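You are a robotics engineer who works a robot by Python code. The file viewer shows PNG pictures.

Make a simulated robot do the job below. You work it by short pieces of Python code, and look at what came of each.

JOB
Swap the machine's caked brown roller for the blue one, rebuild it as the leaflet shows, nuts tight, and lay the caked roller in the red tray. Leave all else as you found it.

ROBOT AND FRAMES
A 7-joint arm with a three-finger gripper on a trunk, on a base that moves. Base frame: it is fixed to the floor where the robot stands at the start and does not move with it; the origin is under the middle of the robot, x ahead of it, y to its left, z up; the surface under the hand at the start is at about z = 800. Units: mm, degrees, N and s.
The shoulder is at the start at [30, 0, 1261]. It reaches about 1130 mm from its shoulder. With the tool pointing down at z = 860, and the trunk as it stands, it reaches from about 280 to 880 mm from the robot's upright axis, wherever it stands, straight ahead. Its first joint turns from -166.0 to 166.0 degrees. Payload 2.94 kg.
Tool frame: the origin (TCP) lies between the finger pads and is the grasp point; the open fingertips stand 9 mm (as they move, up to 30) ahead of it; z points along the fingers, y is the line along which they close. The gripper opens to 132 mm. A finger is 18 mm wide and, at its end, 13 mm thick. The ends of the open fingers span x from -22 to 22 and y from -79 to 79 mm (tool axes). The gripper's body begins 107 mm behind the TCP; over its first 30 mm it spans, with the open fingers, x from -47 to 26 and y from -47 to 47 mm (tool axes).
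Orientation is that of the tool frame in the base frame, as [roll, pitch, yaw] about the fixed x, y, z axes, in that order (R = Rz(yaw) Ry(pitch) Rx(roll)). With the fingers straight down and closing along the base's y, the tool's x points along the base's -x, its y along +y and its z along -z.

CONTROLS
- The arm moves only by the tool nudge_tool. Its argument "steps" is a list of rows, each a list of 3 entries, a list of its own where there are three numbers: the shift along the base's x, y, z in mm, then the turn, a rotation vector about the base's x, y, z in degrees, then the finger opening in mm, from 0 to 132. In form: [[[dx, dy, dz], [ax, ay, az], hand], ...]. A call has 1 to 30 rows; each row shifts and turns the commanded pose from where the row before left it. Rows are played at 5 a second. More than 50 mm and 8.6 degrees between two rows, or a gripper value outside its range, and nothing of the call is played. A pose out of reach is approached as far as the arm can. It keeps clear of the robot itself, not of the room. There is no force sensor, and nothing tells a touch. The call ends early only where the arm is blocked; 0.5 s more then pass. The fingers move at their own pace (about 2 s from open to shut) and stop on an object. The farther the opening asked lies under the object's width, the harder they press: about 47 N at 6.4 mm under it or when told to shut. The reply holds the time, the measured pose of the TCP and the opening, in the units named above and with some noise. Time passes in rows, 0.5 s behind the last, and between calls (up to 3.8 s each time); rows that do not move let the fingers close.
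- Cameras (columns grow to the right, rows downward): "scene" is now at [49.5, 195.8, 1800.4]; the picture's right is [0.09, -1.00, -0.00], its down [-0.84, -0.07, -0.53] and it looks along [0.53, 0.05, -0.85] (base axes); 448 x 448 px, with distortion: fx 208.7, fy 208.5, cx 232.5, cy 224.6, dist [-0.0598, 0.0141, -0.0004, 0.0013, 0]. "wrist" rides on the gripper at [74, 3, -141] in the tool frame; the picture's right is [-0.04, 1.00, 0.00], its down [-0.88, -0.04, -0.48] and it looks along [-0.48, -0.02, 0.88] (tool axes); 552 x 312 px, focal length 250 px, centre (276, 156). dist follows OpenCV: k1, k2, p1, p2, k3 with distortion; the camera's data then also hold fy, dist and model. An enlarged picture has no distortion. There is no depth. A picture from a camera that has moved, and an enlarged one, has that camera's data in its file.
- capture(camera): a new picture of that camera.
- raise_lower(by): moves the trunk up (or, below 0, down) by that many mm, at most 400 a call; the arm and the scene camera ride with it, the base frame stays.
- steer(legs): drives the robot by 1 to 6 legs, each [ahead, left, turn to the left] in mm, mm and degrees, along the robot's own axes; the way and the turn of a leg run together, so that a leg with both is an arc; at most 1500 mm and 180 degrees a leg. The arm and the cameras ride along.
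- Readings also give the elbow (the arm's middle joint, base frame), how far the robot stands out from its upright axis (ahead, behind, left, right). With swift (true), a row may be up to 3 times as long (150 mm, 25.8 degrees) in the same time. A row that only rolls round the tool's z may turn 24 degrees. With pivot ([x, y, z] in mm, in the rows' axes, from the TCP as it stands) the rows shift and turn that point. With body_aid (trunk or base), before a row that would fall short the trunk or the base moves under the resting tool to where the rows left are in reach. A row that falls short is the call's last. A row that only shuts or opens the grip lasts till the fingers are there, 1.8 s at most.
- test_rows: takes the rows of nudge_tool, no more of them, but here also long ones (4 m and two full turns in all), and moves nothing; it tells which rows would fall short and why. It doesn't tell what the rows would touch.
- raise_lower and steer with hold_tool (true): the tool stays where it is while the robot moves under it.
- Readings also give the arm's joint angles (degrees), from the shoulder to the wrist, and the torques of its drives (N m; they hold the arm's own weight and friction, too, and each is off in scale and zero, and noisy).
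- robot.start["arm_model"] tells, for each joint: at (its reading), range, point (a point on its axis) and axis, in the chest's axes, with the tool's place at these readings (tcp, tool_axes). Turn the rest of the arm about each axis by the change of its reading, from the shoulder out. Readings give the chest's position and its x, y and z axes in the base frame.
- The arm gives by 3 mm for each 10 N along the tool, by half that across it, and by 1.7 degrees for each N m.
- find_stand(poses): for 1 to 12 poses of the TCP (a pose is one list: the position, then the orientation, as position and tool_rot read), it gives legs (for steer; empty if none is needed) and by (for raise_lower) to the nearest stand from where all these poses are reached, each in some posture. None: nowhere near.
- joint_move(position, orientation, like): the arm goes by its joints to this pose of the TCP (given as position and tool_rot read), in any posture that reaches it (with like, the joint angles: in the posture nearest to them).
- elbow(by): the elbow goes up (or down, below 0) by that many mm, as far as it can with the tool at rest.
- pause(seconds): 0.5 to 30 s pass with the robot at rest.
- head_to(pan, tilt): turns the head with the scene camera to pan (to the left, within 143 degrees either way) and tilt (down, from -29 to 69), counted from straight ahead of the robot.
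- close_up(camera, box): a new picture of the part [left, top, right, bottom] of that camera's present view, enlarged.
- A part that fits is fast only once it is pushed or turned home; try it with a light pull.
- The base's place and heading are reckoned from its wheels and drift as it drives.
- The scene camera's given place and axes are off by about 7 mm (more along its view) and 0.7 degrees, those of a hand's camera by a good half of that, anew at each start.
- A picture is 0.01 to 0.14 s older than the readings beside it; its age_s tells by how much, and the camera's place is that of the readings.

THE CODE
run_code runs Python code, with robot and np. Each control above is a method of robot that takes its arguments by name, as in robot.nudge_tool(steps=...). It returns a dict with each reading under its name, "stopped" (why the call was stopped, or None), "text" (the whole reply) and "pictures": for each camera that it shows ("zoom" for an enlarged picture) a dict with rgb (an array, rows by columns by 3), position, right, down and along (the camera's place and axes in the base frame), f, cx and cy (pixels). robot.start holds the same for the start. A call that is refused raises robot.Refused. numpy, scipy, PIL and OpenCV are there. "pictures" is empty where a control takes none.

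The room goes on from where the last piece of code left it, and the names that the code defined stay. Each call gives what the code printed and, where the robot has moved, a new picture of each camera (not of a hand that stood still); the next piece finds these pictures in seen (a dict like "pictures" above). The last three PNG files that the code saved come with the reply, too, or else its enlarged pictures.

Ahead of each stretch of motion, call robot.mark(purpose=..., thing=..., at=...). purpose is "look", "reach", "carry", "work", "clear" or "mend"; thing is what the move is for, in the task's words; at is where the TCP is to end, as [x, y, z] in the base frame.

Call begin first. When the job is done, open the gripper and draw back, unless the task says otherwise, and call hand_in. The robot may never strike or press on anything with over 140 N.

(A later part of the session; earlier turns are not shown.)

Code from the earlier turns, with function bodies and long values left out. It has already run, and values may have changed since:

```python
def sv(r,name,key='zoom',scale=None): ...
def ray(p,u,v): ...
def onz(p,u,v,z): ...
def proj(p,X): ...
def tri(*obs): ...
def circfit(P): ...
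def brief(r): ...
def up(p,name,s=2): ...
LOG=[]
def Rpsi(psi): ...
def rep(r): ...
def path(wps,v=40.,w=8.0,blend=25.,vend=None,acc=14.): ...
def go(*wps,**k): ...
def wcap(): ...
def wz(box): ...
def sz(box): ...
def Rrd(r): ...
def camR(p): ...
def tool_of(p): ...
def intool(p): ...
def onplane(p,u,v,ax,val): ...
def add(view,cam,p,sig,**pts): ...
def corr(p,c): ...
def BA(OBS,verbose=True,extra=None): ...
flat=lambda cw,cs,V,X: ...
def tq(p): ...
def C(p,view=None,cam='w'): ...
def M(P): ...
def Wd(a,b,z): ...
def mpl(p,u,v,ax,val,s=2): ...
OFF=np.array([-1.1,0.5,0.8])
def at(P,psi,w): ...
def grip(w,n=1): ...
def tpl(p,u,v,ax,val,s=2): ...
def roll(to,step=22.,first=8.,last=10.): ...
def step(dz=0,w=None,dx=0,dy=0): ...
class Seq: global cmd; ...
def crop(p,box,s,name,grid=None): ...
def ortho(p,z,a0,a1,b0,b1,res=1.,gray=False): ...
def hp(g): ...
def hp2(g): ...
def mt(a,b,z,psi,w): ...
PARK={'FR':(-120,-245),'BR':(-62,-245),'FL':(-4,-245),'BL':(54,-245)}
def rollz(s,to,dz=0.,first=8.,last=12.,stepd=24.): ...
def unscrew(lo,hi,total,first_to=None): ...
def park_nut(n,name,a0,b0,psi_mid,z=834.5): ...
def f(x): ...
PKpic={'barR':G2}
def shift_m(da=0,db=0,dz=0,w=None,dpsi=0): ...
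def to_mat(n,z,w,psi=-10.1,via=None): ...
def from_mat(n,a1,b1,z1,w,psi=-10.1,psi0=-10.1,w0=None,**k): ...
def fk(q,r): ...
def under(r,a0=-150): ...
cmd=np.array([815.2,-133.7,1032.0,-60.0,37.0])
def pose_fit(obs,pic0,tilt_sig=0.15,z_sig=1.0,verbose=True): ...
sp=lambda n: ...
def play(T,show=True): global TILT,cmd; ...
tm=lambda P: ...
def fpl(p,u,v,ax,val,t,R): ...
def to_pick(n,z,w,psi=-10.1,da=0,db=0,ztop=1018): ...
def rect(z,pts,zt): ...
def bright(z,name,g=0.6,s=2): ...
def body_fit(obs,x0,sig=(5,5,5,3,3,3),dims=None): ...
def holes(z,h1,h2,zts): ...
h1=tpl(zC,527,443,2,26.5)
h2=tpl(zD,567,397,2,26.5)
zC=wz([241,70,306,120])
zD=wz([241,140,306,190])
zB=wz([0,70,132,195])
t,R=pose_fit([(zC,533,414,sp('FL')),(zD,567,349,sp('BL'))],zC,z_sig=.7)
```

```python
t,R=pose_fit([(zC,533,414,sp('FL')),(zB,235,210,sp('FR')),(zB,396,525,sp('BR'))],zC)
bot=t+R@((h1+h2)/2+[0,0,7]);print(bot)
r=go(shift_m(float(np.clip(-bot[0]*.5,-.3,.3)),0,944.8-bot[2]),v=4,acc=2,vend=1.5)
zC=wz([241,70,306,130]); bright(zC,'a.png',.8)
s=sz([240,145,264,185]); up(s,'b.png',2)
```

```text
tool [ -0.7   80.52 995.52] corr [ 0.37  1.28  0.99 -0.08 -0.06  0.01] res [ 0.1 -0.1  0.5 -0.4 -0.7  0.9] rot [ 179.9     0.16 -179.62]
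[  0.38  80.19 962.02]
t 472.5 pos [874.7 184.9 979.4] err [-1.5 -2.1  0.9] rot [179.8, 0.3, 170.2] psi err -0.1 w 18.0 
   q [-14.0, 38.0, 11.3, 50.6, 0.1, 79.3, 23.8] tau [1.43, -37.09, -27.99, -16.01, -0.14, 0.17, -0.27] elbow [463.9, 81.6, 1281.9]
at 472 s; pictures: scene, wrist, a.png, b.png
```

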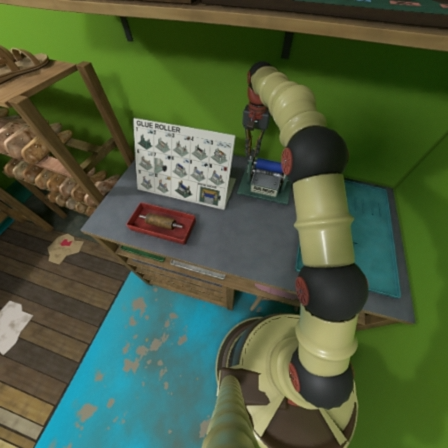

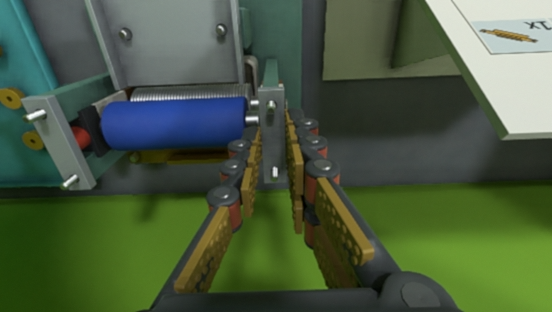

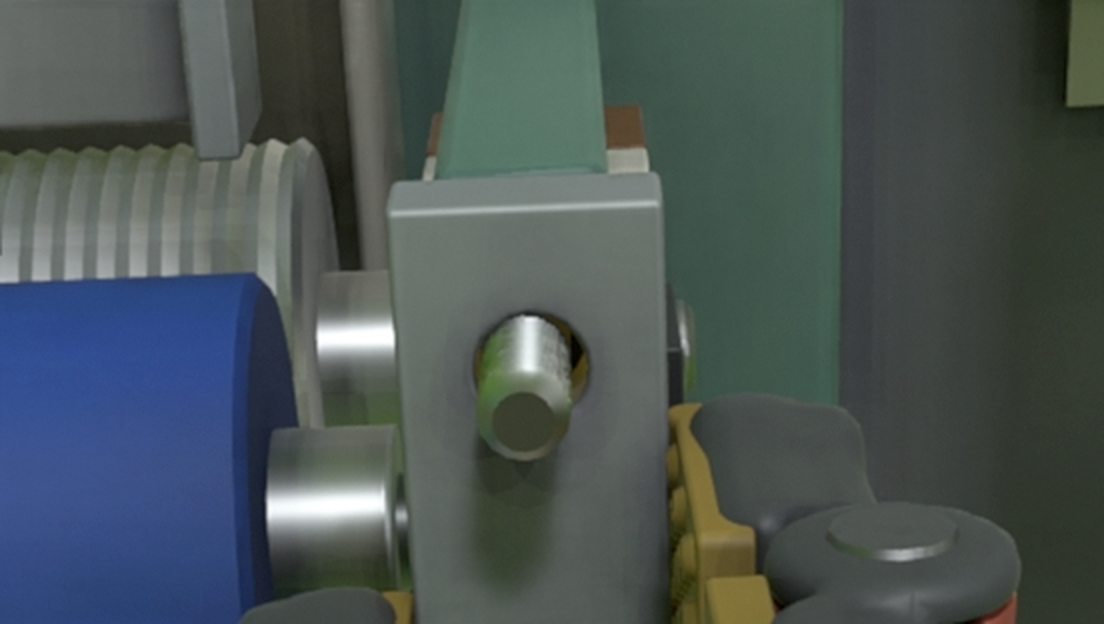

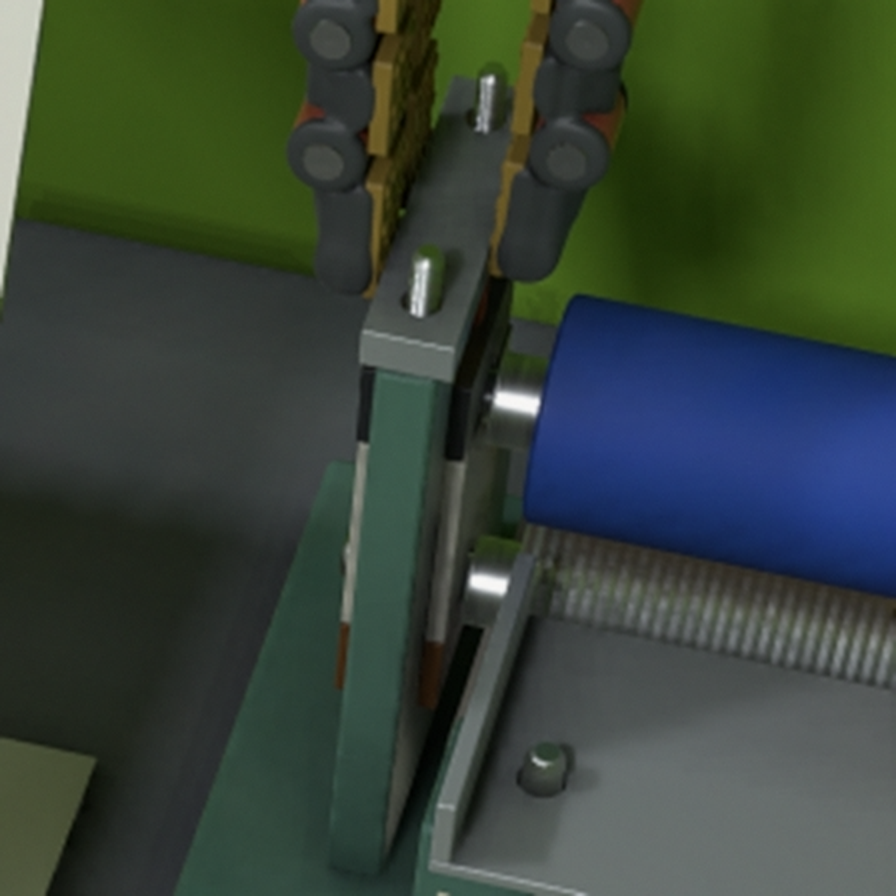

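```python
for i,(c,r) in enumerate(LOG[:125]):
    m=M(c[:3]+OFF)
    print(i,r['time_s'],m.round(1),round(c[3],1),c[4],'w',r['gripper_width'],'dpsi',round((r['tool_rot'][2]-180-c[3]+180)%360-180,1),'t7',r['joint torques'][6],'t2',r['joint torques'][1],'ez',round(r['position'][2]-c[2],1))
```

```text
1 ez -0.4
29 109.0 [ 27.2 -80.6 993.4] 80.0 16.0 w 23.9 dpsi 0.3 t7 -0.21 t2 -34.87 ez 1.4
30 113.3 [ -62.  -245.   834.5] -10.0 16.0 w 23.9 dpsi 0.2 t7 -0.23 t2 -28.58 ez 0.6
31 114.3 [ -62.  -245.   834.5] -10.0 36.0 w 35.5 dpsi -0.1 t7 -0.28 t2 -30.12 ez 0.2
32 119.2 [ 27.2  80.7 987.3] -100.0 36.0 w 35.5 dpsi 0.1 t7 -0.28 t2 -38.01 ez -1.0
33 119.7 [ 25.5  80.9 989.1] -100.0 36.0 w 35.5 dpsi 0.1 t7 -0.28 t2 -37.31 ez -0.1
34 124.1 [ 25.5  80.9 989.1] 180.0 16.0 w 24.4 dpsi 0.2 t7 -0.24 t2 -40.46 ez -0.7
35 129.7 [ 25.5  80.9 990. ] -155.0 16.0 w 24.1 dpsi 0.0 t7 -0.31 t2 -38.18 ez 0.1
36 133.4 [ 25.5  80.9 990. ] 180.0 16.0 w 24.1 dpsi 0.1 t7 -0.28 t2 -36.37 ez 0.6
37 139.0 [ 25.5  80.9 990.9] -155.0 16.0 w 24.1 dpsi -0.2 t7 -0.26 t2 -37.85 ez -1.2
38 142.6 [ 25.5  80.9 990.9] 180.0 16.0 w 24.1 dpsi 0.2 t7 -0.18 t2 -37.31 ez 1.5
39 148.2 [ 25.5  80.9 991.8] -155.0 16.0 w 24.1 dpsi -0.1 t7 -0.22 t2 -38.09 ez 0.2
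40 151.9 [ 25.5  80.9 991.8] 180.0 16.0 w 24.1 dpsi 0.4 t7 -0.3 t2 -37.71 ez 0.7
41 157.3 [ 25.5  80.9 992.7] -155.0 16.0 w 24.1 dpsi -0.2 t7 -0.23 t2 -38.81 ez -2.0
42 160.1 [ 25.5  80.9 995.2] 80.0 16.0 w 24.1 dpsi 0.2 t7 -0.24 t2 -37.24 ez 1.9
43 163.9 [  -4.  -245.   835.5] -10.0 16.0 w 24.1 dpsi -0.1 t7 -0.26 t2 -32.33 ez 2.0
44 165.6 [  -4.  -245.   835.5] -10.0 36.0 w 36.1 dpsi -0.1 t7 -0.21 t2 -32.83 ez 0.3
45 170.3 [-28.   80.5 988.5] -100.0 36.0 w 36.1 dpsi 0.0 t7 -0.28 t2 -34.87 ez 4.1
46 171.0 [-27.6  80.6 986.9] -100.0 36.0 w 36.1 dpsi 0.0 t7 -0.28 t2 -35.33 ez 0.4
47 175.4 [-27.6  80.6 986.9] 182.0 16.0 w 24.5 dpsi 0.1 t7 -0.18 t2 -33.99 ez 2.1
48 181.2 [-27.6  80.6 987.8] -153.0 16.0 w 23.8 dpsi -0.1 t7 -0.24 t2 -35.63 ez 1.0
49 184.8 [-27.6  80.6 987.8] 182.0 16.0 w 23.8 dpsi -0.2 t7 -0.16 t2 -34.3 ez 2.0
50 190.7 [-27.6  80.6 988.7] -153.0 16.0 w 24.2 dpsi -0.1 t7 -0.25 t2 -32.88 ez 0.1
51 194.3 [-27.6  80.6 988.7] 182.0 16.0 w 24.2 dpsi 0.1 t7 -0.22 t2 -31.76 ez 0.6
52 199.8 [-27.6  80.6 989.6] -153.0 16.0 w 23.8 dpsi 0.0 t7 -0.2 t2 -35.44 ez -0.3
53 203.6 [-27.6  80.6 989.6] 182.0 16.0 w 23.8 dpsi 0.3 t7 -0.27 t2 -31.41 ez 0.9
54 209.3 [-27.6  80.6 990.5] -153.0 16.0 w 24.4 dpsi -0.3 t7 -0.22 t2 -32.77 ez 0.0
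55 212.1 [-27.6  80.6 993. ] 80.0 16.0 w 24.4 dpsi 0.4 t7 -0.19 t2 -35.01 ez 1.1
56 215.9 [  54.  -245.   834.5] -10.0 16.0 w 24.4 dpsi 0.2 t7 -0.25 t2 -36.09 ez 1.7
57 217.7 [  54.  -245.   834.5] -10.0 36.0 w 36.1 dpsi 0.2 t7 -0.3 t2 -37.33 ez 0.9
58 221.9 [ -0.  -80.5 990. ] -10.1 32.0 w 31.7 dpsi -0.3 t7 -0.26 t2 -33.42 ez 1.0
59 224.0 [ -0.  -80.7 976.8] -10.1 9.0 w 18.1 dpsi -0.2 t7 -0.25 t2 -33.46 ez 2.2
60 225.3 [  -0.   -80.7 1003.8] -10.1 9.0 w 18.1 dpsi -0.2 t7 -0.28 t2 -34.1 ez 1.2
61 229.0 [-105. -312.  832.] -10.1 9.0 w 18.1 dpsi -0.1 t7 -0.24 t2 -27.61 ez 2.3
62 230.0 [-105. -312.  832.] -10.1 30.0 w 29.9 dpsi -0.1 t7 -0.25 t2 -26.93 ez 2.4
63 234.6 [ -0.5  80.3 990. ] -10.1 30.0 w 30.7 dpsi -0.1 t7 -0.22 t2 -36.5 ez 0.9
64 236.3 [ -0.3  78.6 976.4] -10.1 9.0 w 18.1 dpsi -0.2 t7 -0.19 t2 -37.1 ez 1.1
65 237.8 [  -0.3   78.6 1003.4] -10.1 9.0 w 18.1 dpsi -0.2 t7 -0.19 t2 -36.83 ez 1.1
66 241.3 [ -12.  -312.   831.2] -10.1 9.0 w 18.1 dpsi -0.2 t7 -0.16 t2 -31.54 ez 3.5
67 246.6 [ -12.  -312.   831.2] -10.1 30.0 w 30.1 dpsi -0.2 t7 -0.26 t2 -29.7 ez 2.5
68 249.7 [ -0.  -80.7 983. ] -10.1 30.0 w 30.1 dpsi -0.2 t7 -0.29 t2 -33.84 ez 1.7
69 251.9 [  1.  -81.  965.2] -10.1 9.0 w 16.7 dpsi 0.0 t7 -0.22 t2 -33.4 ez 1.8
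70 253.2 [  1.  -81.  987.2] -10.1 9.0 w 16.7 dpsi 0.0 t7 -0.23 t2 -33.15 ez 1.6
71 257.6 [  62.  -312.   838.5] -10.1 9.0 w 16.7 dpsi -0.1 t7 -0.25 t2 -37.87 ez 1.5
72 258.4 [  62.  -312.   838.5] -10.1 30.0 w 29.2 dpsi -0.1 t7 -0.23 t2 -37.56 ez 1.6
73 263.0 [  0.   79.5 983. ] -10.1 30.0 w 29.6 dpsi -0.1 t7 -0.28 t2 -35.99 ez 1.3
74 265.0 [ -0.6  79.4 966. ] -10.1 9.0 w 16.6 dpsi -0.1 t7 -0.23 t2 -36.23 ez 2.4
75 266.3 [ -0.6  79.4 988. ] -10.1 9.0 w 16.6 dpsi -0.1 t7 -0.19 t2 -36.52 ez 1.0
76 271.8 [  62. -372.  838.] -10.1 9.0 w 16.6 dpsi -0.1 t7 -0.22 t2 -38.61 ez 1.3
77 272.6 [  62. -372.  838.] -10.1 30.0 w 29.8 dpsi -0.1 t7 -0.21 t2 -38.56 ez 1.0
78 276.7 [  0.  -83.5 972. ] -10.1 24.0 w 24.8 dpsi -0.1 t7 -0.28 t2 -33.62 ez 1.1
79 277.7 [  0.  -84.3 961. ] -10.1 24.0 w 24.8 dpsi -0.1 t7 -0.29 t2 -33.7 ez 1.2
80 278.4 [  0.  -81.8 961. ] -10.1 24.0 w 24.8 dpsi -0.1 t7 -0.21 t2 -32.68 ez 2.2
81 278.8 [  0.  -80.2 960.5] -10.1 24.0 w 24.4 dpsi -0.1 t7 -0.22 t2 -31.88 ez 2.7
82 279.5 [  0.  -77.2 960.5] -10.1 24.0 w 24.9 dpsi -0.1 t7 -0.2 t2 -30.37 ez 3.2
83 281.0 [  0.  -84.7 957.5] -10.1 24.0 w 24.9 dpsi 0.0 t7 -0.27 t2 -28.28 ez 4.6
84 281.5 [  0.  -86.9 959. ] -10.1 24.0 w 25.2 dpsi 0.0 t7 -0.24 t2 -30.6 ez 3.3
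85 285.4 [  0.   0. 936.] -100.1 60.0 w 59.2 dpsi 0.0 t7 -0.2 t2 -35.36 ez 1.8
86 287.0 [  0.   0. 936.] -100.1 37.0 w 43.9 dpsi 0.0 t7 -0.21 t2 -34.73 ez 2.1
87 287.7 [  0.    4.8 936. ] -100.1 37.0 w 43.9 dpsi 0.1 t7 -0.12 t2 -34.34 ez 1.9
88 288.7 [  0.    2.6 936. ] -100.1 58.0 w 57.5 dpsi 0.2 t7 -0.21 t2 -35.01 ez 2.1
89 292.6 [  0.  -81.6 968. ] -10.1 24.0 w 23.6 dpsi 0.1 t7 -0.19 t2 -32.95 ez 1.0
90 293.8 [  0.  -81.3 955.5] -10.1 24.0 w 23.6 dpsi 0.0 t7 -0.24 t2 -27.68 ez 6.4
91 294.8 [  0.  -81.3 962. ] -10.1 24.0 w 23.6 dpsi 0.0 t7 -0.2 t2 -33.37 ez 2.0
92 295.5 [  0.  -83.8 962. ] -10.1 24.0 w 23.6 dpsi 0.0 t7 -0.2 t2 -33.63 ez 1.7
93 296.5 [  0.  -83.8 957.2] -10.1 24.0 w 23.6 dpsi 0.0 t7 -0.26 t2 -29.05 ez 4.7
94 297.4 [  0.  -86.2 959. ] -10.1 24.0 w 23.6 dpsi 0.0 t7 -0.27 t2 -30.06 ez 3.9
95 298.1 [  0.  -88.4 959.9] -10.1 24.0 w 24.1 dpsi 0.0 t7 -0.2 t2 -32.31 ez 2.2
96 299.4 [  0.  -80.4 958. ] -10.1 24.0 w 23.7 dpsi -0.1 t7 -0.25 t2 -30.07 ez 4.8
97 300.6 [ -0.  -83.2 956. ] -10.1 24.0 w 24.1 dpsi 0.1 t7 -0.24 t2 -28.64 ez 4.8
98 301.4 [ -0.  -84.2 958. ] -10.1 24.0 w 24.1 dpsi 0.1 t7 -0.17 t2 -32.14 ez 2.1
99 302.5 [ -0.  -82.2 953. ] -10.1 24.0 w 24.1 dpsi 0.0 t7 -0.26 t2 -27.78 ez 6.6
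100 303.8 [  0.  -83.5 955. ] -10.1 24.0 w 24.1 dpsi 0.1 t7 -0.19 t2 -32.16 ez 2.1
101 305.2 [ -0. -82. 955.] -10.1 13.0 w 21.1 dpsi 0.1 t7 -0.24 t2 -33.39 ez 1.2
102 307.2 [  0.  -81.2 995. ] -10.1 13.0 w 21.1 dpsi 0.2 t7 -0.25 t2 -32.43 ez 1.6
103 311.9 [-105.  -372.   844.5] -10.1 13.0 w 21.1 dpsi 0.2 t7 -0.25 t2 -28.69 ez 2.0
104 312.9 [-105.  -372.   844.5] -10.1 33.0 w 33.5 dpsi 0.2 t7 -0.22 t2 -28.11 ez 2.3
105 318.2 [ -0.5   1.  936. ] -100.1 60.0 w 59.8 dpsi -0.2 t7 -0.28 t2 -34.62 ez 1.8
106 319.7 [  0.5   1.  936. ] -100.1 37.0 w 43.6 dpsi -0.2 t7 -0.27 t2 -35.61 ez 1.4
107 320.9 [  0.5  -6.8 936. ] -100.1 37.0 w 43.6 dpsi 0.1 t7 -0.28 t2 -34.5 ez 0.9
108 322.3 [  0.5  -3.  936. ] -100.1 58.0 w 57.5 dpsi 0.0 t7 -0.24 t2 -35.22 ez 2.2
109 326.5 [  0.   80.5 968. ] -10.1 24.5 w 25.1 dpsi 0.0 t7 -0.22 t2 -36.95 ez 1.6
110 328.1 [  0.  81. 955.] -10.1 24.5 w 25.1 dpsi 0.0 t7 -0.2 t2 -34.89 ez 1.7
111 329.6 [  0.  80. 955.] -10.1 13.0 w 21.0 dpsi 0.0 t7 -0.19 t2 -37.54 ez 2.7
112 331.8 [  0.   79.6 995. ] -10.1 13.0 w 21.0 dpsi -0.1 t7 -0.24 t2 -36.57 ez 2.7
113 337.5 [ -35.  -372.   843.8] -10.1 13.0 w 21.0 dpsi -0.1 t7 -0.25 t2 -32.79 ez 3.5
114 338.4 [ -35.  -372.   843.8] -10.1 33.0 w 33.4 dpsi 0.0 t7 -0.25 t2 -32.15 ez 3.6
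115 343.7 [  0.3  -2.  936. ] -100.1 60.0 w 60.2 dpsi 0.0 t7 -0.23 t2 -35.01 ez 2.8
116 345.2 [ -0.2  -2.  934.5] -100.1 37.0 w 43.6 dpsi 0.0 t7 -0.22 t2 -34.95 ez 2.2
117 347.3 [  -0.2   -1.  1014.5] -100.1 37.0 w 43.2 dpsi 0.0 t7 -0.27 t2 -36.69 ez 2.0
118 352.2 [-346.2  365.1  858. ] -100.1 37.0 w 43.2 dpsi -0.1 t7 -0.23 t2 -36.98 ez 1.4
119 353.3 [-346.2  365.1  846.5] -100.1 37.0 w 43.2 dpsi -0.1 t7 -0.23 t2 -36.16 ez 1.7
120 353.6 [-346.2  365.1  845. ] -100.1 37.0 w 43.2 dpsi 0.2 t7 -0.13 t2 -34.58 ez 2.9
121 354.7 [-346.2  365.1  845. ] -100.1 56.0 w 55.6 dpsi 0.3 t7 -0.22 t2 -33.05 ez 0.8
122 361.5 [  -3. -501.  892.] -10.1 62.0 w 60.9 dpsi 0.0 t7 -0.22 t2 -35.96 ez 2.6
123 363.0 [  -3.3 -504.7  846. ] -11.0 56.0 w 55.2 dpsi 0.2 t7 -0.2 t2 -37.26 ez 0.9
124 364.6 [  -3.3 -504.7  846. ] -11.0 37.0 w 43.8 dpsi -0.0 t7 -0.26 t2 -36.4 ez 1.4
at 472 s; pictures: none, as the robot has not moved
```

```python
for i,(c,r) in enumerate(LOG[:30]):
    m=M(c[:3]+OFF)
    print(i,r['time_s'],m.round(1),round(c[3],1),c[4],'w',r['gripper_width'],'dp',round((r['tool_rot'][2]-180-c[3]+180)%360-180,1),'t7',r['joint torques'][6],'t2',r['joint torques'][1],'ez',round(r['position'][2]-c[2],1))
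print(list(PKpic.keys()))
```

```text
0 9.2 [ -54.9 -189.4 1035.8] -11.0 50.0 w 49.8 dp 0.1 t7 -0.22 t2 -28.01 ez 0.3
1 12.2 [ -22.2  -82.  1025.8] -90.0 42.0 w 43.0 dp -0.2 t7 -0.2 t2 -31.7 ez 0.4
2 14.8 [ -22.4  -81.  1008.8] -165.0 42.0 w 43.0 dp 0.0 t7 -0.27 t2 -31.03 ez 1.1
3 16.1 [-27.2 -80.5 987.5] -165.0 36.0 w 36.1 dp -0.1 t7 -0.29 t2 -31.11 ez -0.3
4 17.6 [-27.2 -80.5 987.5] -165.0 16.0 w 23.9 dp 0.0 t7 -0.24 t2 -32.5 ez -0.1
5 19.0 [-27.2 -80.5 987.5] -120.0 16.0 w 23.9 dp -0.1 t7 -0.23 t2 -30.24 ez 0.5
6 22.4 [-27.2 -80.5 987.5] 170.0 16.0 w 23.9 dp 0.3 t7 -0.22 t2 -30.43 ez 2.2
7 22.7 [-27.2 -80.5 991.5] 170.0 16.0 w 23.9 dp 0.4 t7 -0.18 t2 -33.47 ez -1.8
8 28.3 [-27.2 -80.5 989.2] -165.0 16.0 w 23.9 dp 0.1 t7 -0.22 t2 -31.52 ez -1.0
9 32.1 [-27.2 -80.5 992.7] 170.0 16.0 w 23.9 dp 0.1 t7 -0.23 t2 -37.97 ez -2.5
10 37.4 [-27.2 -80.5 990.5] -165.0 16.0 w 23.9 dp 0.0 t7 -0.26 t2 -29.6 ez -1.2
11 39.8 [-27.2 -80.5 994. ] 0.0 16.0 w 23.9 dp -0.1 t7 -0.21 t2 -36.23 ez -3.1
12 41.9 [-27.2 -80.5 994. ] 170.0 16.0 w 23.9 dp -0.1 t7 -0.25 t2 -35.37 ez -2.6
13 47.5 [-27.2 -80.5 991.7] -165.0 16.0 w 23.9 dp 0.1 t7 -0.26 t2 -31.27 ez 0.3
14 49.9 [-27.2 -80.5 995.2] 0.0 16.0 w 23.9 dp 0.2 t7 -0.19 t2 -38.72 ez -2.6
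15 52.0 [-27.2 -80.5 995.2] 170.0 16.0 w 23.9 dp 0.1 t7 -0.23 t2 -35.69 ez -2.7
16 57.7 [-27.2 -80.5 992.6] -165.0 16.0 w 24.6 dp -0.1 t7 -0.26 t2 -32.33 ez -0.9
17 60.1 [-27.2 -80.5 996.1] 0.0 16.0 w 24.6 dp 0.1 t7 -0.24 t2 -32.01 ez 1.6
18 62.9 [-120. -245.  834.] -10.0 16.0 w 24.6 dp 0.2 t7 -0.31 t2 -22.2 ez 1.6
19 63.7 [-120. -245.  834.] -10.0 36.0 w 35.8 dp -0.4 t7 -0.21 t2 -24.32 ez -0.3
20 67.4 [ 27.2 -80.6 987.3] -100.0 36.0 w 35.8 dp -0.1 t7 -0.26 t2 -35.42 ez 0.1
21 71.9 [ 27.2 -80.6 987.3] 170.0 16.0 w 24.4 dp 0.1 t7 -0.24 t2 -33.26 ez 0.5
22 77.9 [ 27.2 -80.6 988.2] -165.0 16.0 w 23.9 dp 0.2 t7 -0.21 t2 -35.5 ez -0.1
23 81.6 [ 27.2 -80.6 988.2] 170.0 16.0 w 23.9 dp 0.2 t7 -0.27 t2 -33.57 ez 2.1
24 87.3 [ 27.2 -80.6 989.1] -165.0 16.0 w 24.4 dp -0.1 t7 -0.32 t2 -35.66 ez 1.9
25 91.1 [ 27.2 -80.6 989.1] 170.0 16.0 w 24.4 dp 0.2 t7 -0.27 t2 -32.42 ez 1.7
26 96.8 [ 27.2 -80.6 990. ] -165.0 16.0 w 23.9 dp -0.2 t7 -0.25 t2 -35.3 ez 1.1
27 100.5 [ 27.2 -80.6 990. ] 170.0 16.0 w 23.9 dp 0.3 t7 -0.26 t2 -35.59 ez 0.8
28 106.1 [ 27.2 -80.6 990.9] -165.0 16.0 w 23.9 dp -0.1 t7 -0.27 t2 -36.1 ez -0.4
29 109.0 [ 27.2 -80.6 993.4] 80.0 16.0 w 23.9 dp 0.3 t7 -0.21 t2 -34.87 ez 1.4
['barR', 'barL', 'bufR', 'bufL', 'blkR', 'blkL']
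at 472 s; pictures: none, as the robot has not moved
```

```python
p=shift_m(dz=26,w=28)
robot.mark(purpose="clear",thing="bar (left)",at=[float(x) for x in p[:3]])
r=Seq().grip(28).go(p,acc=7,vend=10).play()
zE=wz([226,70,326,185]); bright(zE,'b.png',.8)
a,b=-119,-243.5
p=mt(a,b,837,50,36)
robot.mark(purpose="reach",thing="nut (front right)",at=[float(x) for x in p[:3]])
r=go(mt(0,78,1016,-9,32),mt(-75,-190,1012,30,36),mt(a,b,915,50,36),mt(a,b,855,50,36),blend=[8,70,35],vend=3,acc=9)
w=wcap(); z=wz([216,85,336,185]); bright(z,'a.png',.8); print(M(tool_of(w)[0]))
```

```text
t 474.2 pos [ 874.6  186.6 1003.7] err [-1.6 -0.4 -0.8] rot [179.8, 0.3, 170.2] psi err -0.1 w 28.2 
   q [-14.0, 38.4, 9.7, 48.8, 0.1, 82.4, 23.8] tau [1.08, -35.7, -27.42, -16.02, -0.18, 0.27, -0.25] elbow [461.0, 79.5, 1287.7]
t 478.3 pos [ 701.3 -113.3  853.3] err [-1.1 -1.3 -0.9] rot [179.8, 0.5, -130.2] psi err -0.2 w 35.3 
   q [11.9, 11.0, 30.2, 88.1, 0.8, 50.5, -62.1] tau [0.91, -24.64, -24.61, -13.93, -0.34, 0.36, -0.21] elbow [353.2, -45.7, 1355.6]
[-121.01 -244.75  852.99]
at 478 s; pictures: scene, wrist, b.png, a.png
```

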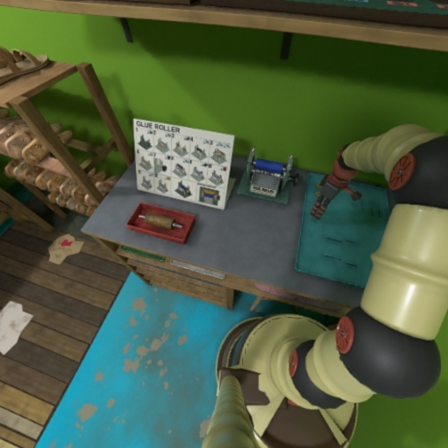

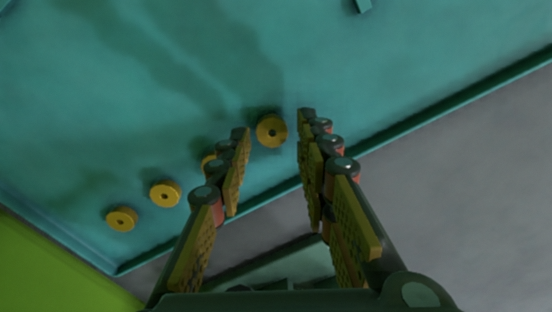

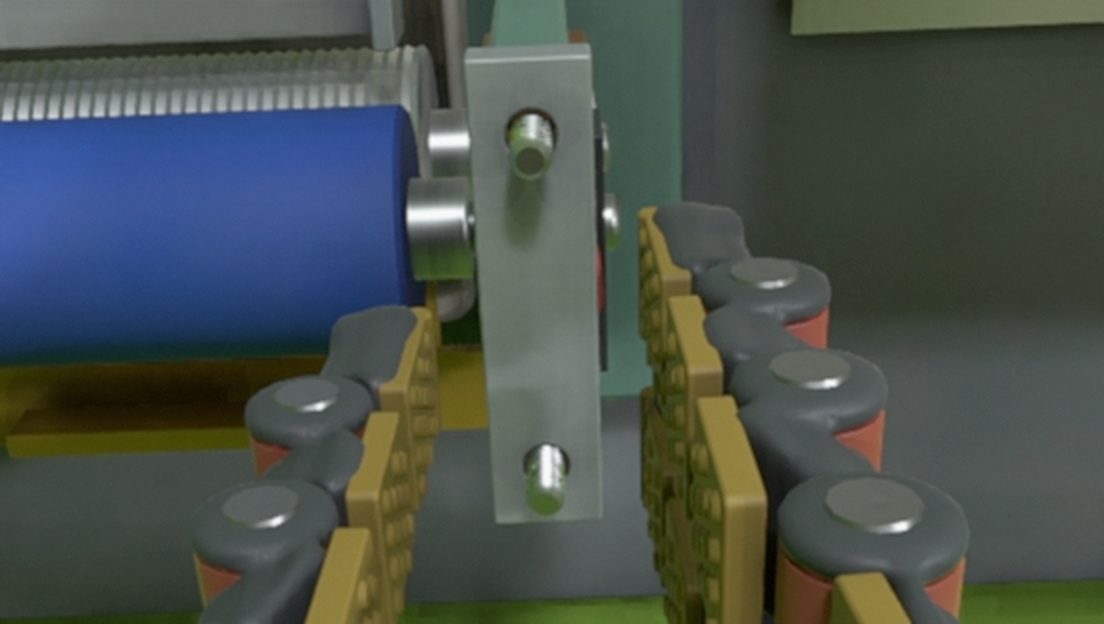

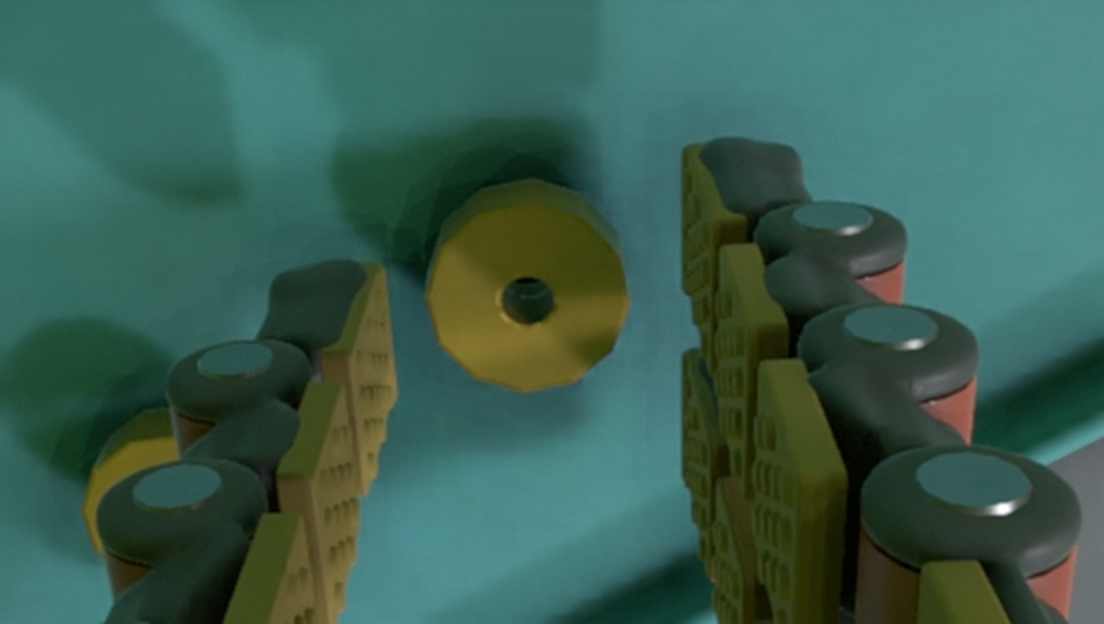

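```python
for zt in (38,39,40,41,42):
    a_=tpl(z,425,298,2,zt);b_=tpl(z,631,300,2,zt);c_=tpl(z,530,202,2,zt);d_=tpl(z,526,393,2,zt)
    print(zt,np.linalg.norm(a_-b_).round(2),np.linalg.norm(c_-d_).round(2),tpl(z,528,301,2,zt).round(2),((a_+b_+c_+d_)/4).round(2),'bottom front',tpl(z,531,177,2,zt+10).round(2),c_.round(2))
```

```text
38 25.87 26.06 [ 0.35 -1.23 38.  ] [ 0.52 -1.22 38.  ] bottom front [13.11 -0.27 48.  ] [13.41 -0.31 38.  ]
39 26.01 26.21 [-0.09 -1.26 39.  ] [ 0.08 -1.25 39.  ] bottom front [12.76 -0.29 49.  ] [13.05 -0.34 39.  ]
40 26.16 26.35 [-0.52 -1.29 40.  ] [-0.35 -1.28 40.  ] bottom front [12.42 -0.31 50.  ] [12.68 -0.36 40.  ]
41 26.3 26.49 [-0.96 -1.32 41.  ] [-0.79 -1.31 41.  ] bottom front [12.07 -0.34 51.  ] [12.32 -0.39 41.  ]
42 26.44 26.64 [-1.39 -1.35 42.  ] [-1.22 -1.34 42.  ] bottom front [11.72 -0.36 52.  ] [11.95 -0.41 42.  ]
at 478 s; pictures: none, as the robot has not moved
```

```python
def shift_t(x=0,y=0,dz=0,w=None,dpsi=0):
    c=cmd.copy();s,k=np.sin(np.radians(c[3])),np.cos(np.radians(c[3]))
    c[0]+=-k*x-s*y;c[1]+=-s*x+k*y;c[2]+=dz;c[3]+=dpsi
    if w is not None:c[4]=w
    return c
print(tool_of(w)[1].round(2))
p=shift_t(0,-1.5,-17.0)
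r=Seq().go(p,v=6,acc=4,vend=2).grip(16).play()
w=wcap(); z=wz([216,85,336,185]); bright(z,'a.png',.8); print(M(tool_of(w)[0]))
```

```text
[[-0.64 -0.77  0.  ]
 [-0.77  0.64  0.01]
 [-0.01  0.   -1.  ]]
t 480.7 pos [ 701.  -114.8  835.7] err [-2.6 -1.8 -1.5] rot [179.8, 0.4, -130.2] psi err -0.2 w 24.1 
   q [12.0, 12.1, 30.9, 88.0, 0.8, 48.9, -62.2] tau [0.92, -23.95, -24.08, -13.42, -0.25, 0.33, -0.23] elbow [364.1, -46.7, 1346.9]
[-119.18 -245.06  836.61]
at 481 s; pictures: scene, wrist, a.png
```

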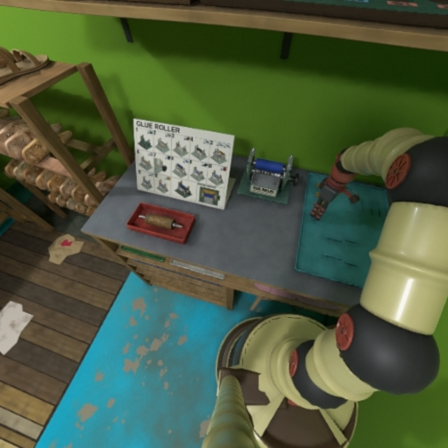

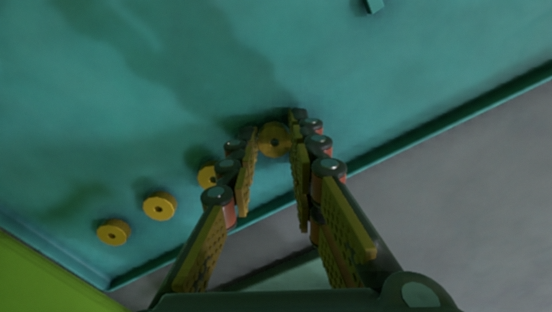

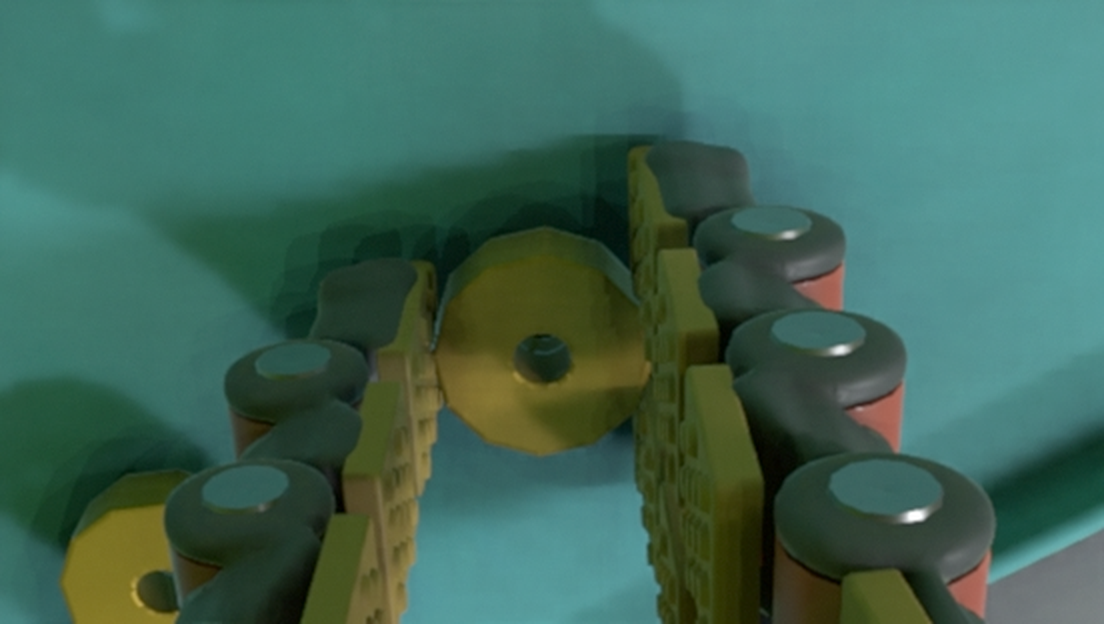

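```python
hn=tpl(z,543,359,2,22); print(hn)
a1,b1=-26.0,-78.7
p=mt(a1,b1,992,85,16)
robot.mark(purpose="carry",thing="nut (front right)",at=[float(x) for x in p[:3]])
PARK['FR']=tuple(M(cmd[:3]+OFF)[:2])
r=from_mat('FR',a1,b1,1004,16,psi=85,psi0=50); print(under(r))
w=wcap(); up(w,'a.png')
zC=wz([236,105,316,175]); bright(zC,'b.png',.8)
```

```text
[-0.11  0.62 22.  ]
t 484.2 pos [ 822.7   30.3 1003.4] err [-0.2 -3.6  0.2] rot [179.6, 0.2, -95.3] psi err -0.3 w 24.1 
   q [-2.4, 24.2, 16.0, 64.5, 0.2, 75.3, -82.2] tau [1.32, -30.58, -26.72, -16.2, -0.14, 0.36, -0.29] elbow [409.1, 9.0, 1340.9]
1306.9868967877621
at 484 s; pictures: scene, wrist, a.png, b.png
```

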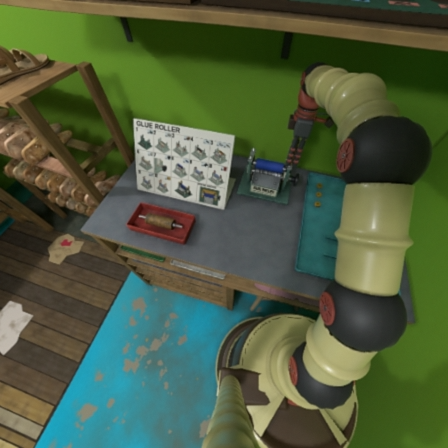

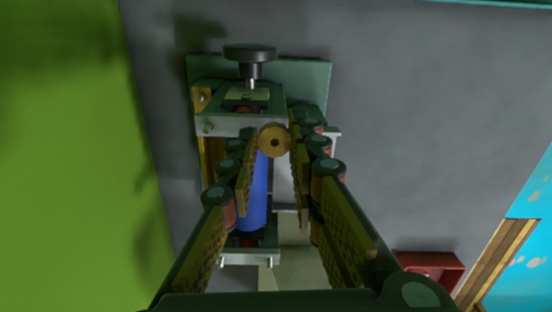

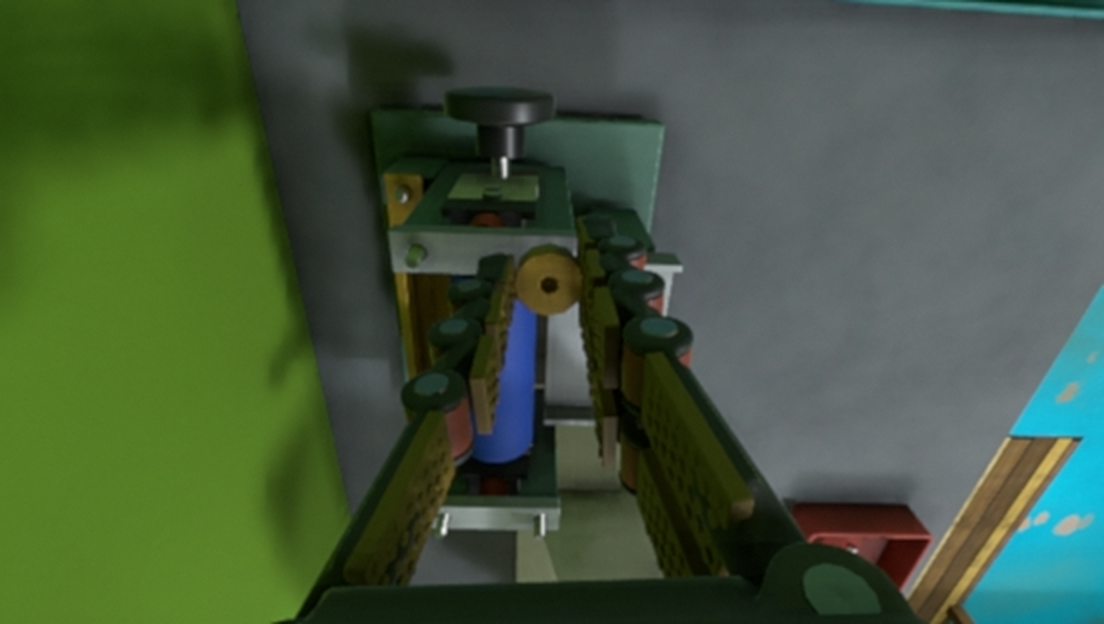

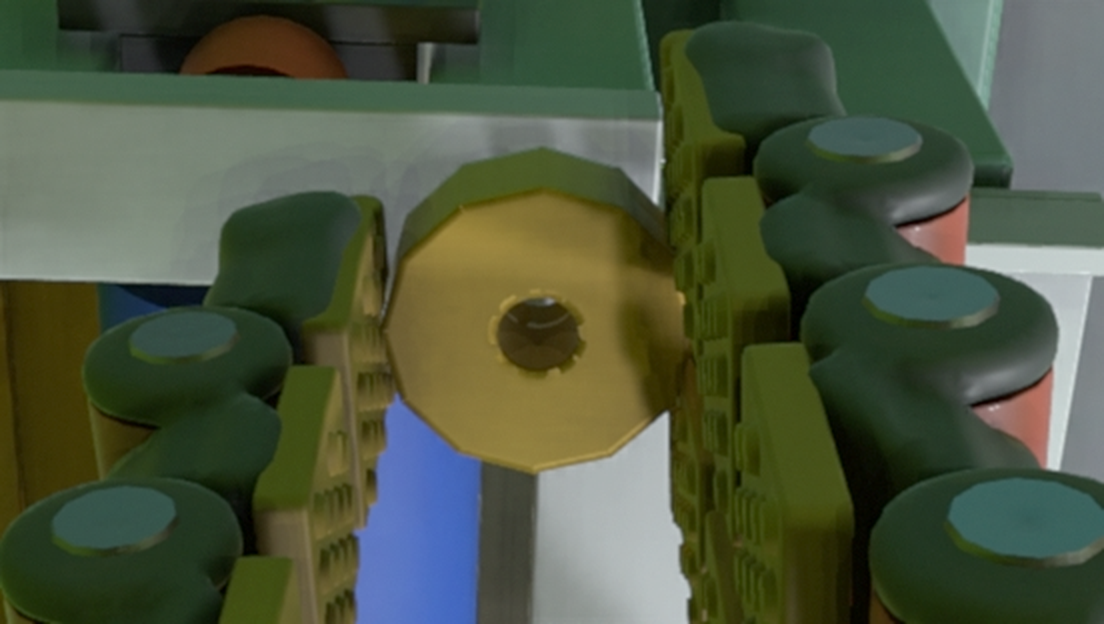

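```python
zA=wz([175,105,255,150]); bright(zA,'a.png',.7)
zB=wz([205,240,290,285]); bright(zB,'b.png',.7)
s=sz([278,150,302,190]); up(s,'c.png',2)
```

```text
at 484 s; pictures: a.png, b.png, c.png
```

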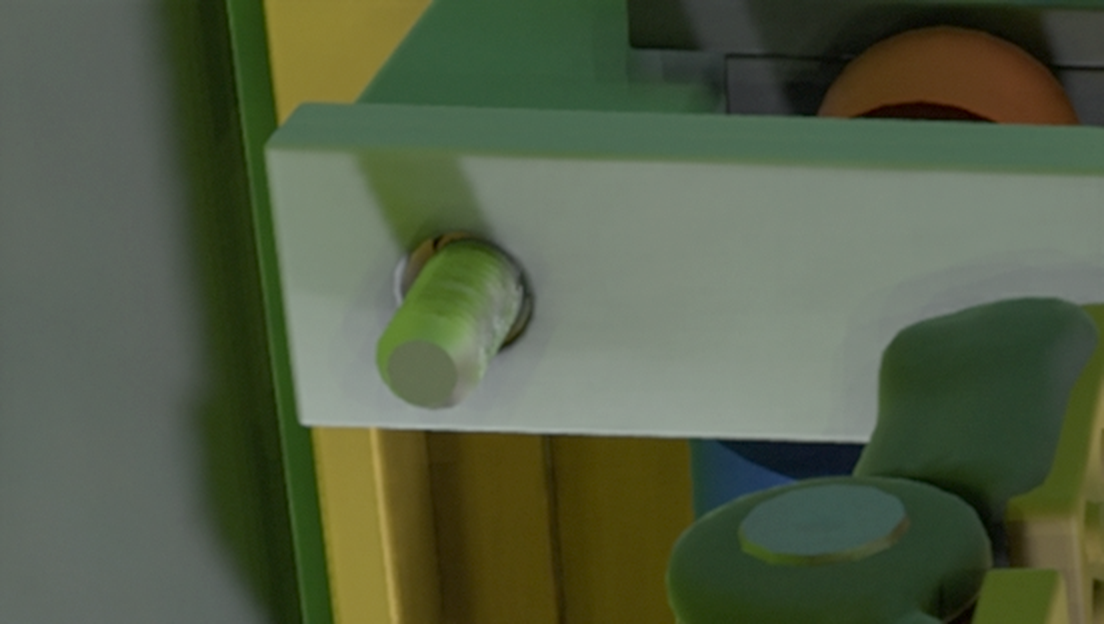

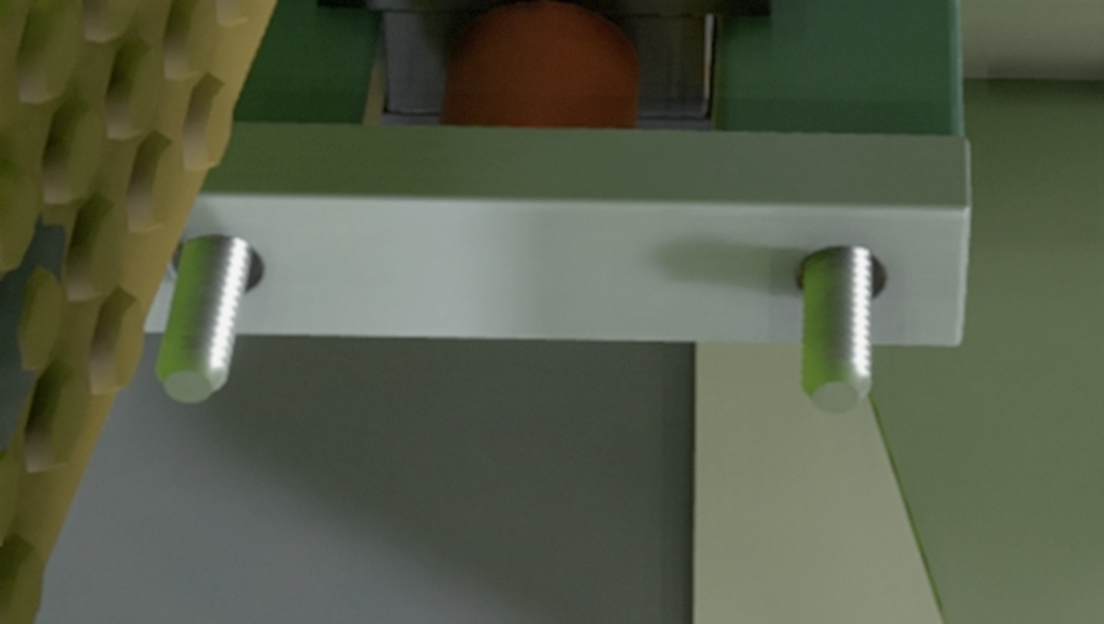

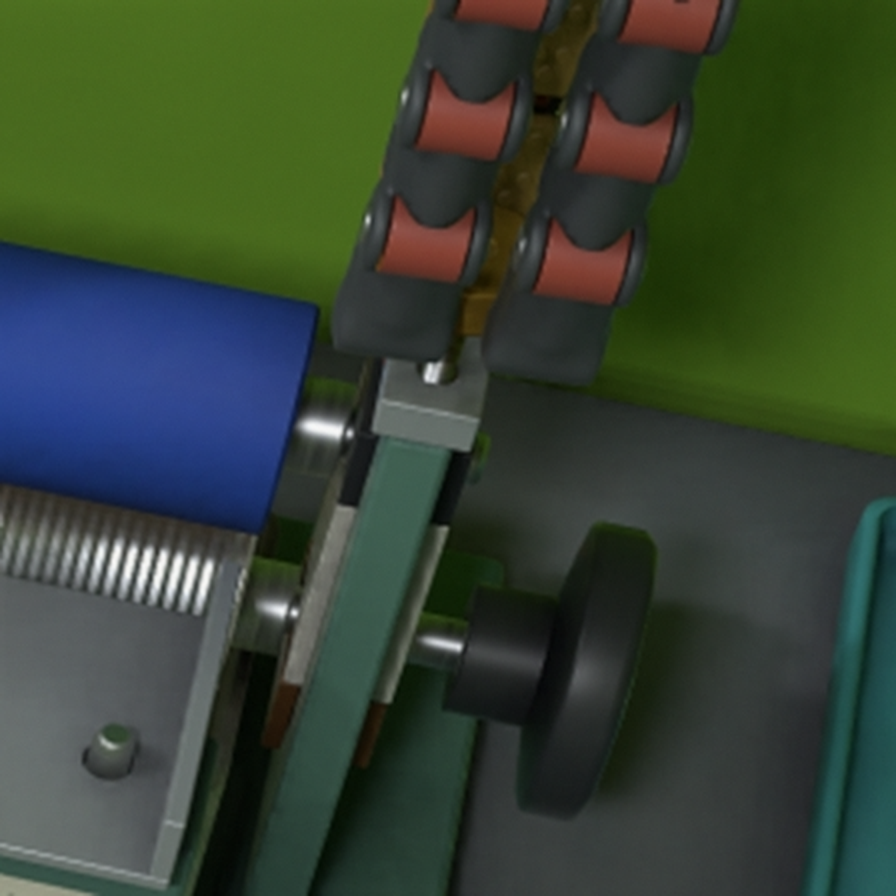

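```python
t,R=pose_fit([(zA,420,374,sp('BR')),(zB,188,387,sp('BL')),(zB,837,397,sp('FL'))],zA)
for zt in (21,22,23):
    f_=tpl(zC,541,189,2,zt);b_=tpl(zC,536,473,2,zt)
    print(zt,np.linalg.norm(f_-b_).round(2),((f_+b_)/2).round(2),tpl(zC,539,334,2,zt).round(2),f_.round(2),tpl(zC,541,147,2,zt+10).round(2))
hn=tpl(zC,539,334,2,22)
print('nut bottom',t+R@(hn+[0,0,13]))
```

```text
tool [ -25.74  -81.08 1002.73] corr [ 0.83  0.81 -0.05  0.   -0.01 -0.06] res [ 0.  -0.   0.1  0.1 -0.1 -0.1] rot [179.59   0.   -85.16]
21 25.58 [ 0.25  0.6  21.  ] [ 0.41  0.65 21.  ] [13.01  1.4  21.  ] [12.68  1.4  31.  ]
22 25.73 [-0.24  0.58 22.  ] [-0.07  0.63 22.  ] [12.61  1.38 22.  ] [12.3   1.38 32.  ]
23 25.89 [-0.72  0.55 23.  ] [-0.55  0.61 23.  ] [12.2   1.36 23.  ] [11.91  1.37 33.  ]
nut bottom [-26.63 -81.08 967.73]
at 484 s; pictures: none, as the robot has not moved
```

```python
r=play([shift_m(-0.35,0.3,-1),shift_m(-0.35,0.3,-2.5),shift_m(-0.35,0.3,-4),shift_m(-0.35,0.3,-5.5),shift_m(-0.35,0.3,-7)])
zA=wz([175,105,255,150]); bright(zA,'a.png',.7)
zB=wz([205,245,290,290]); bright(zB,'b.png',.7)
zC=wz([236,105,316,175]); bright(zC,'c.png',.7)
```

```text
t 485.5 pos [821.6  33.1 995.8] err [-1.  -1.2 -0.4] rot [179.8, 0.0, -95.4] psi err -0.4 w 24.1 
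   q [-2.6, 23.9, 16.6, 65.3, 0.1, 74.1, -82.1] tau [-0.4, -31.09, -25.79, -14.98, 0.14, 0.82, -0.2] elbow [407.4, 10.6, 1338.9]
at 486 s; pictures: scene, wrist, a.png, b.png, c.png
```

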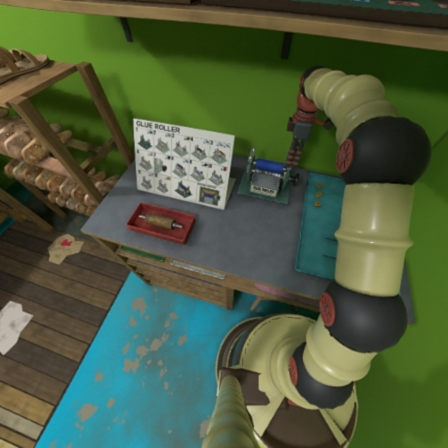

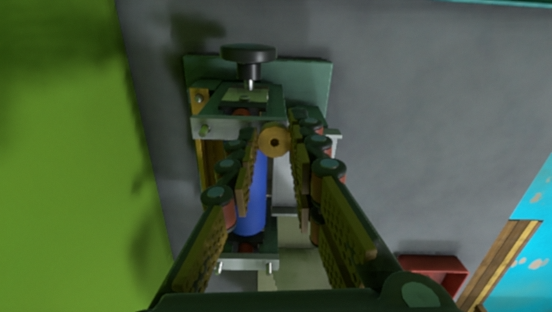

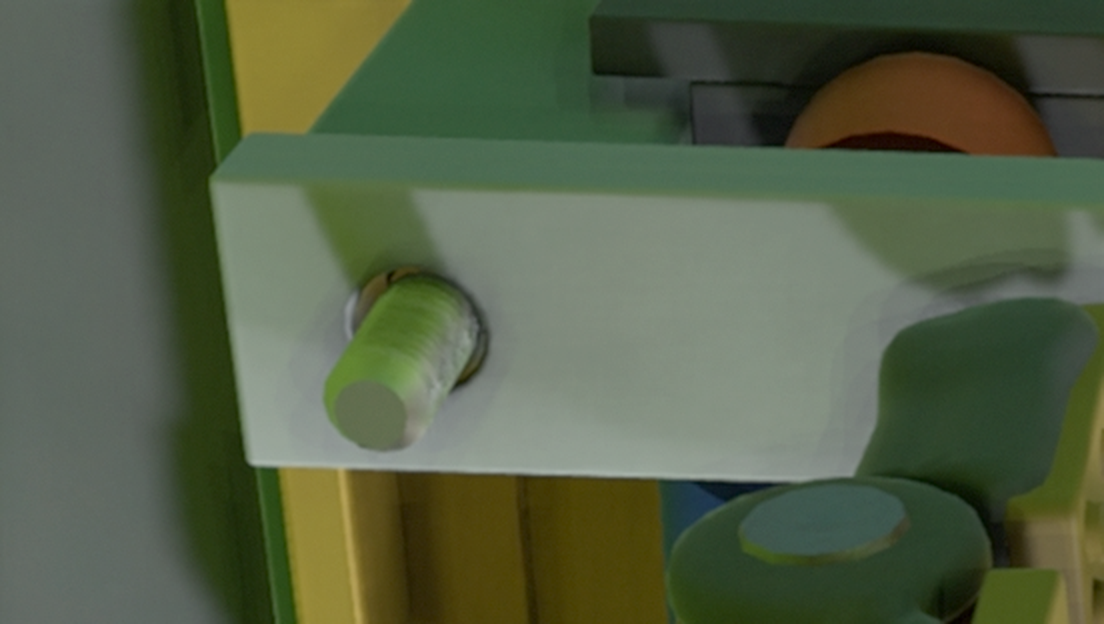

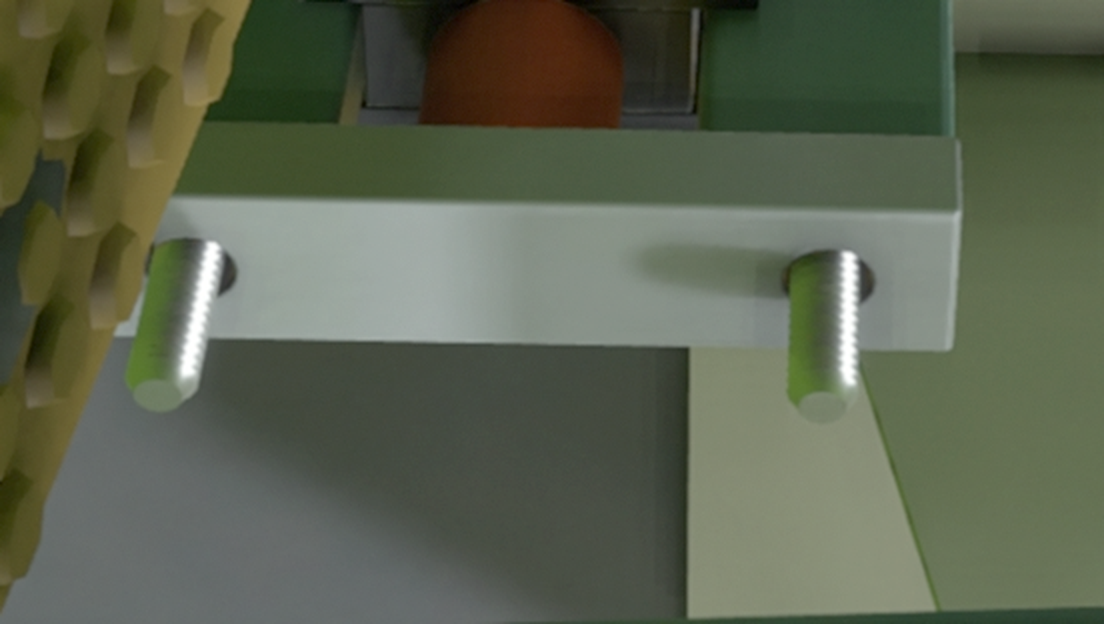

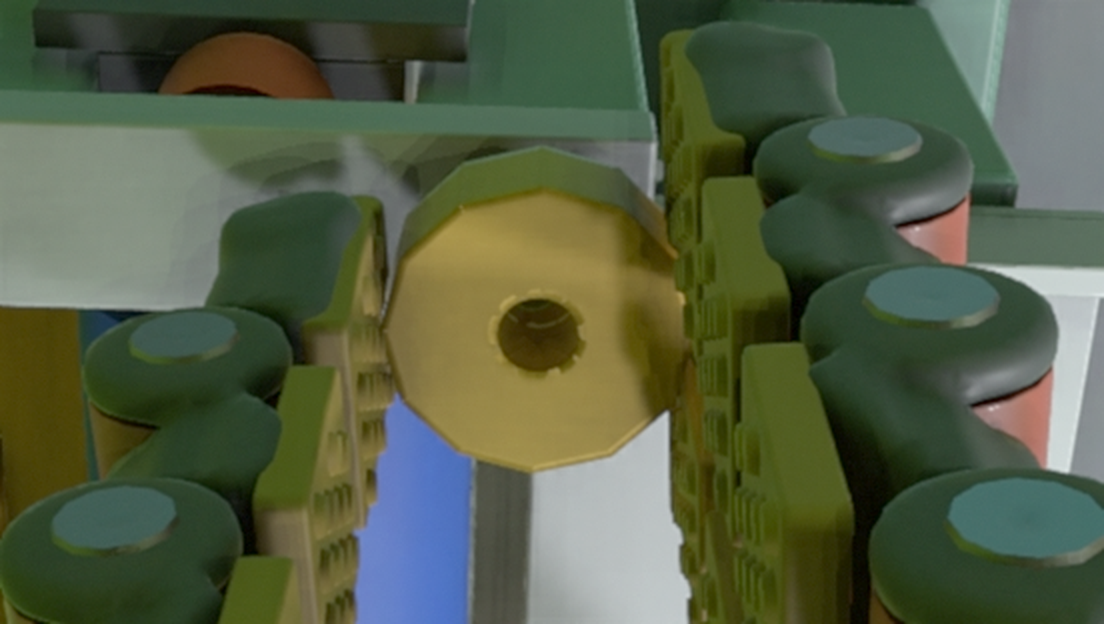

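```python
t,R=pose_fit([(zA,371,415,sp('BR')),(zB,156,396,sp('BL')),(zB,824,407,sp('FL'))],zA)
print('nut bottom',t+R@(hn+[0,0,13]), M(cmd[:3]+OFF))
```

```text
tool [-26.82 -80.45 995.29] corr [-0.04 -0.67 -0.29  0.    0.08 -0.04] res [-0.1 -0.1  0.8 -0.4 -0.7  0.6] rot [179.84  -0.08 -85.1 ]
nut bottom [-27.54 -80.49 960.29] [-26.35 -78.4  997.  ]
at 486 s; pictures: none, as the robot has not moved
```

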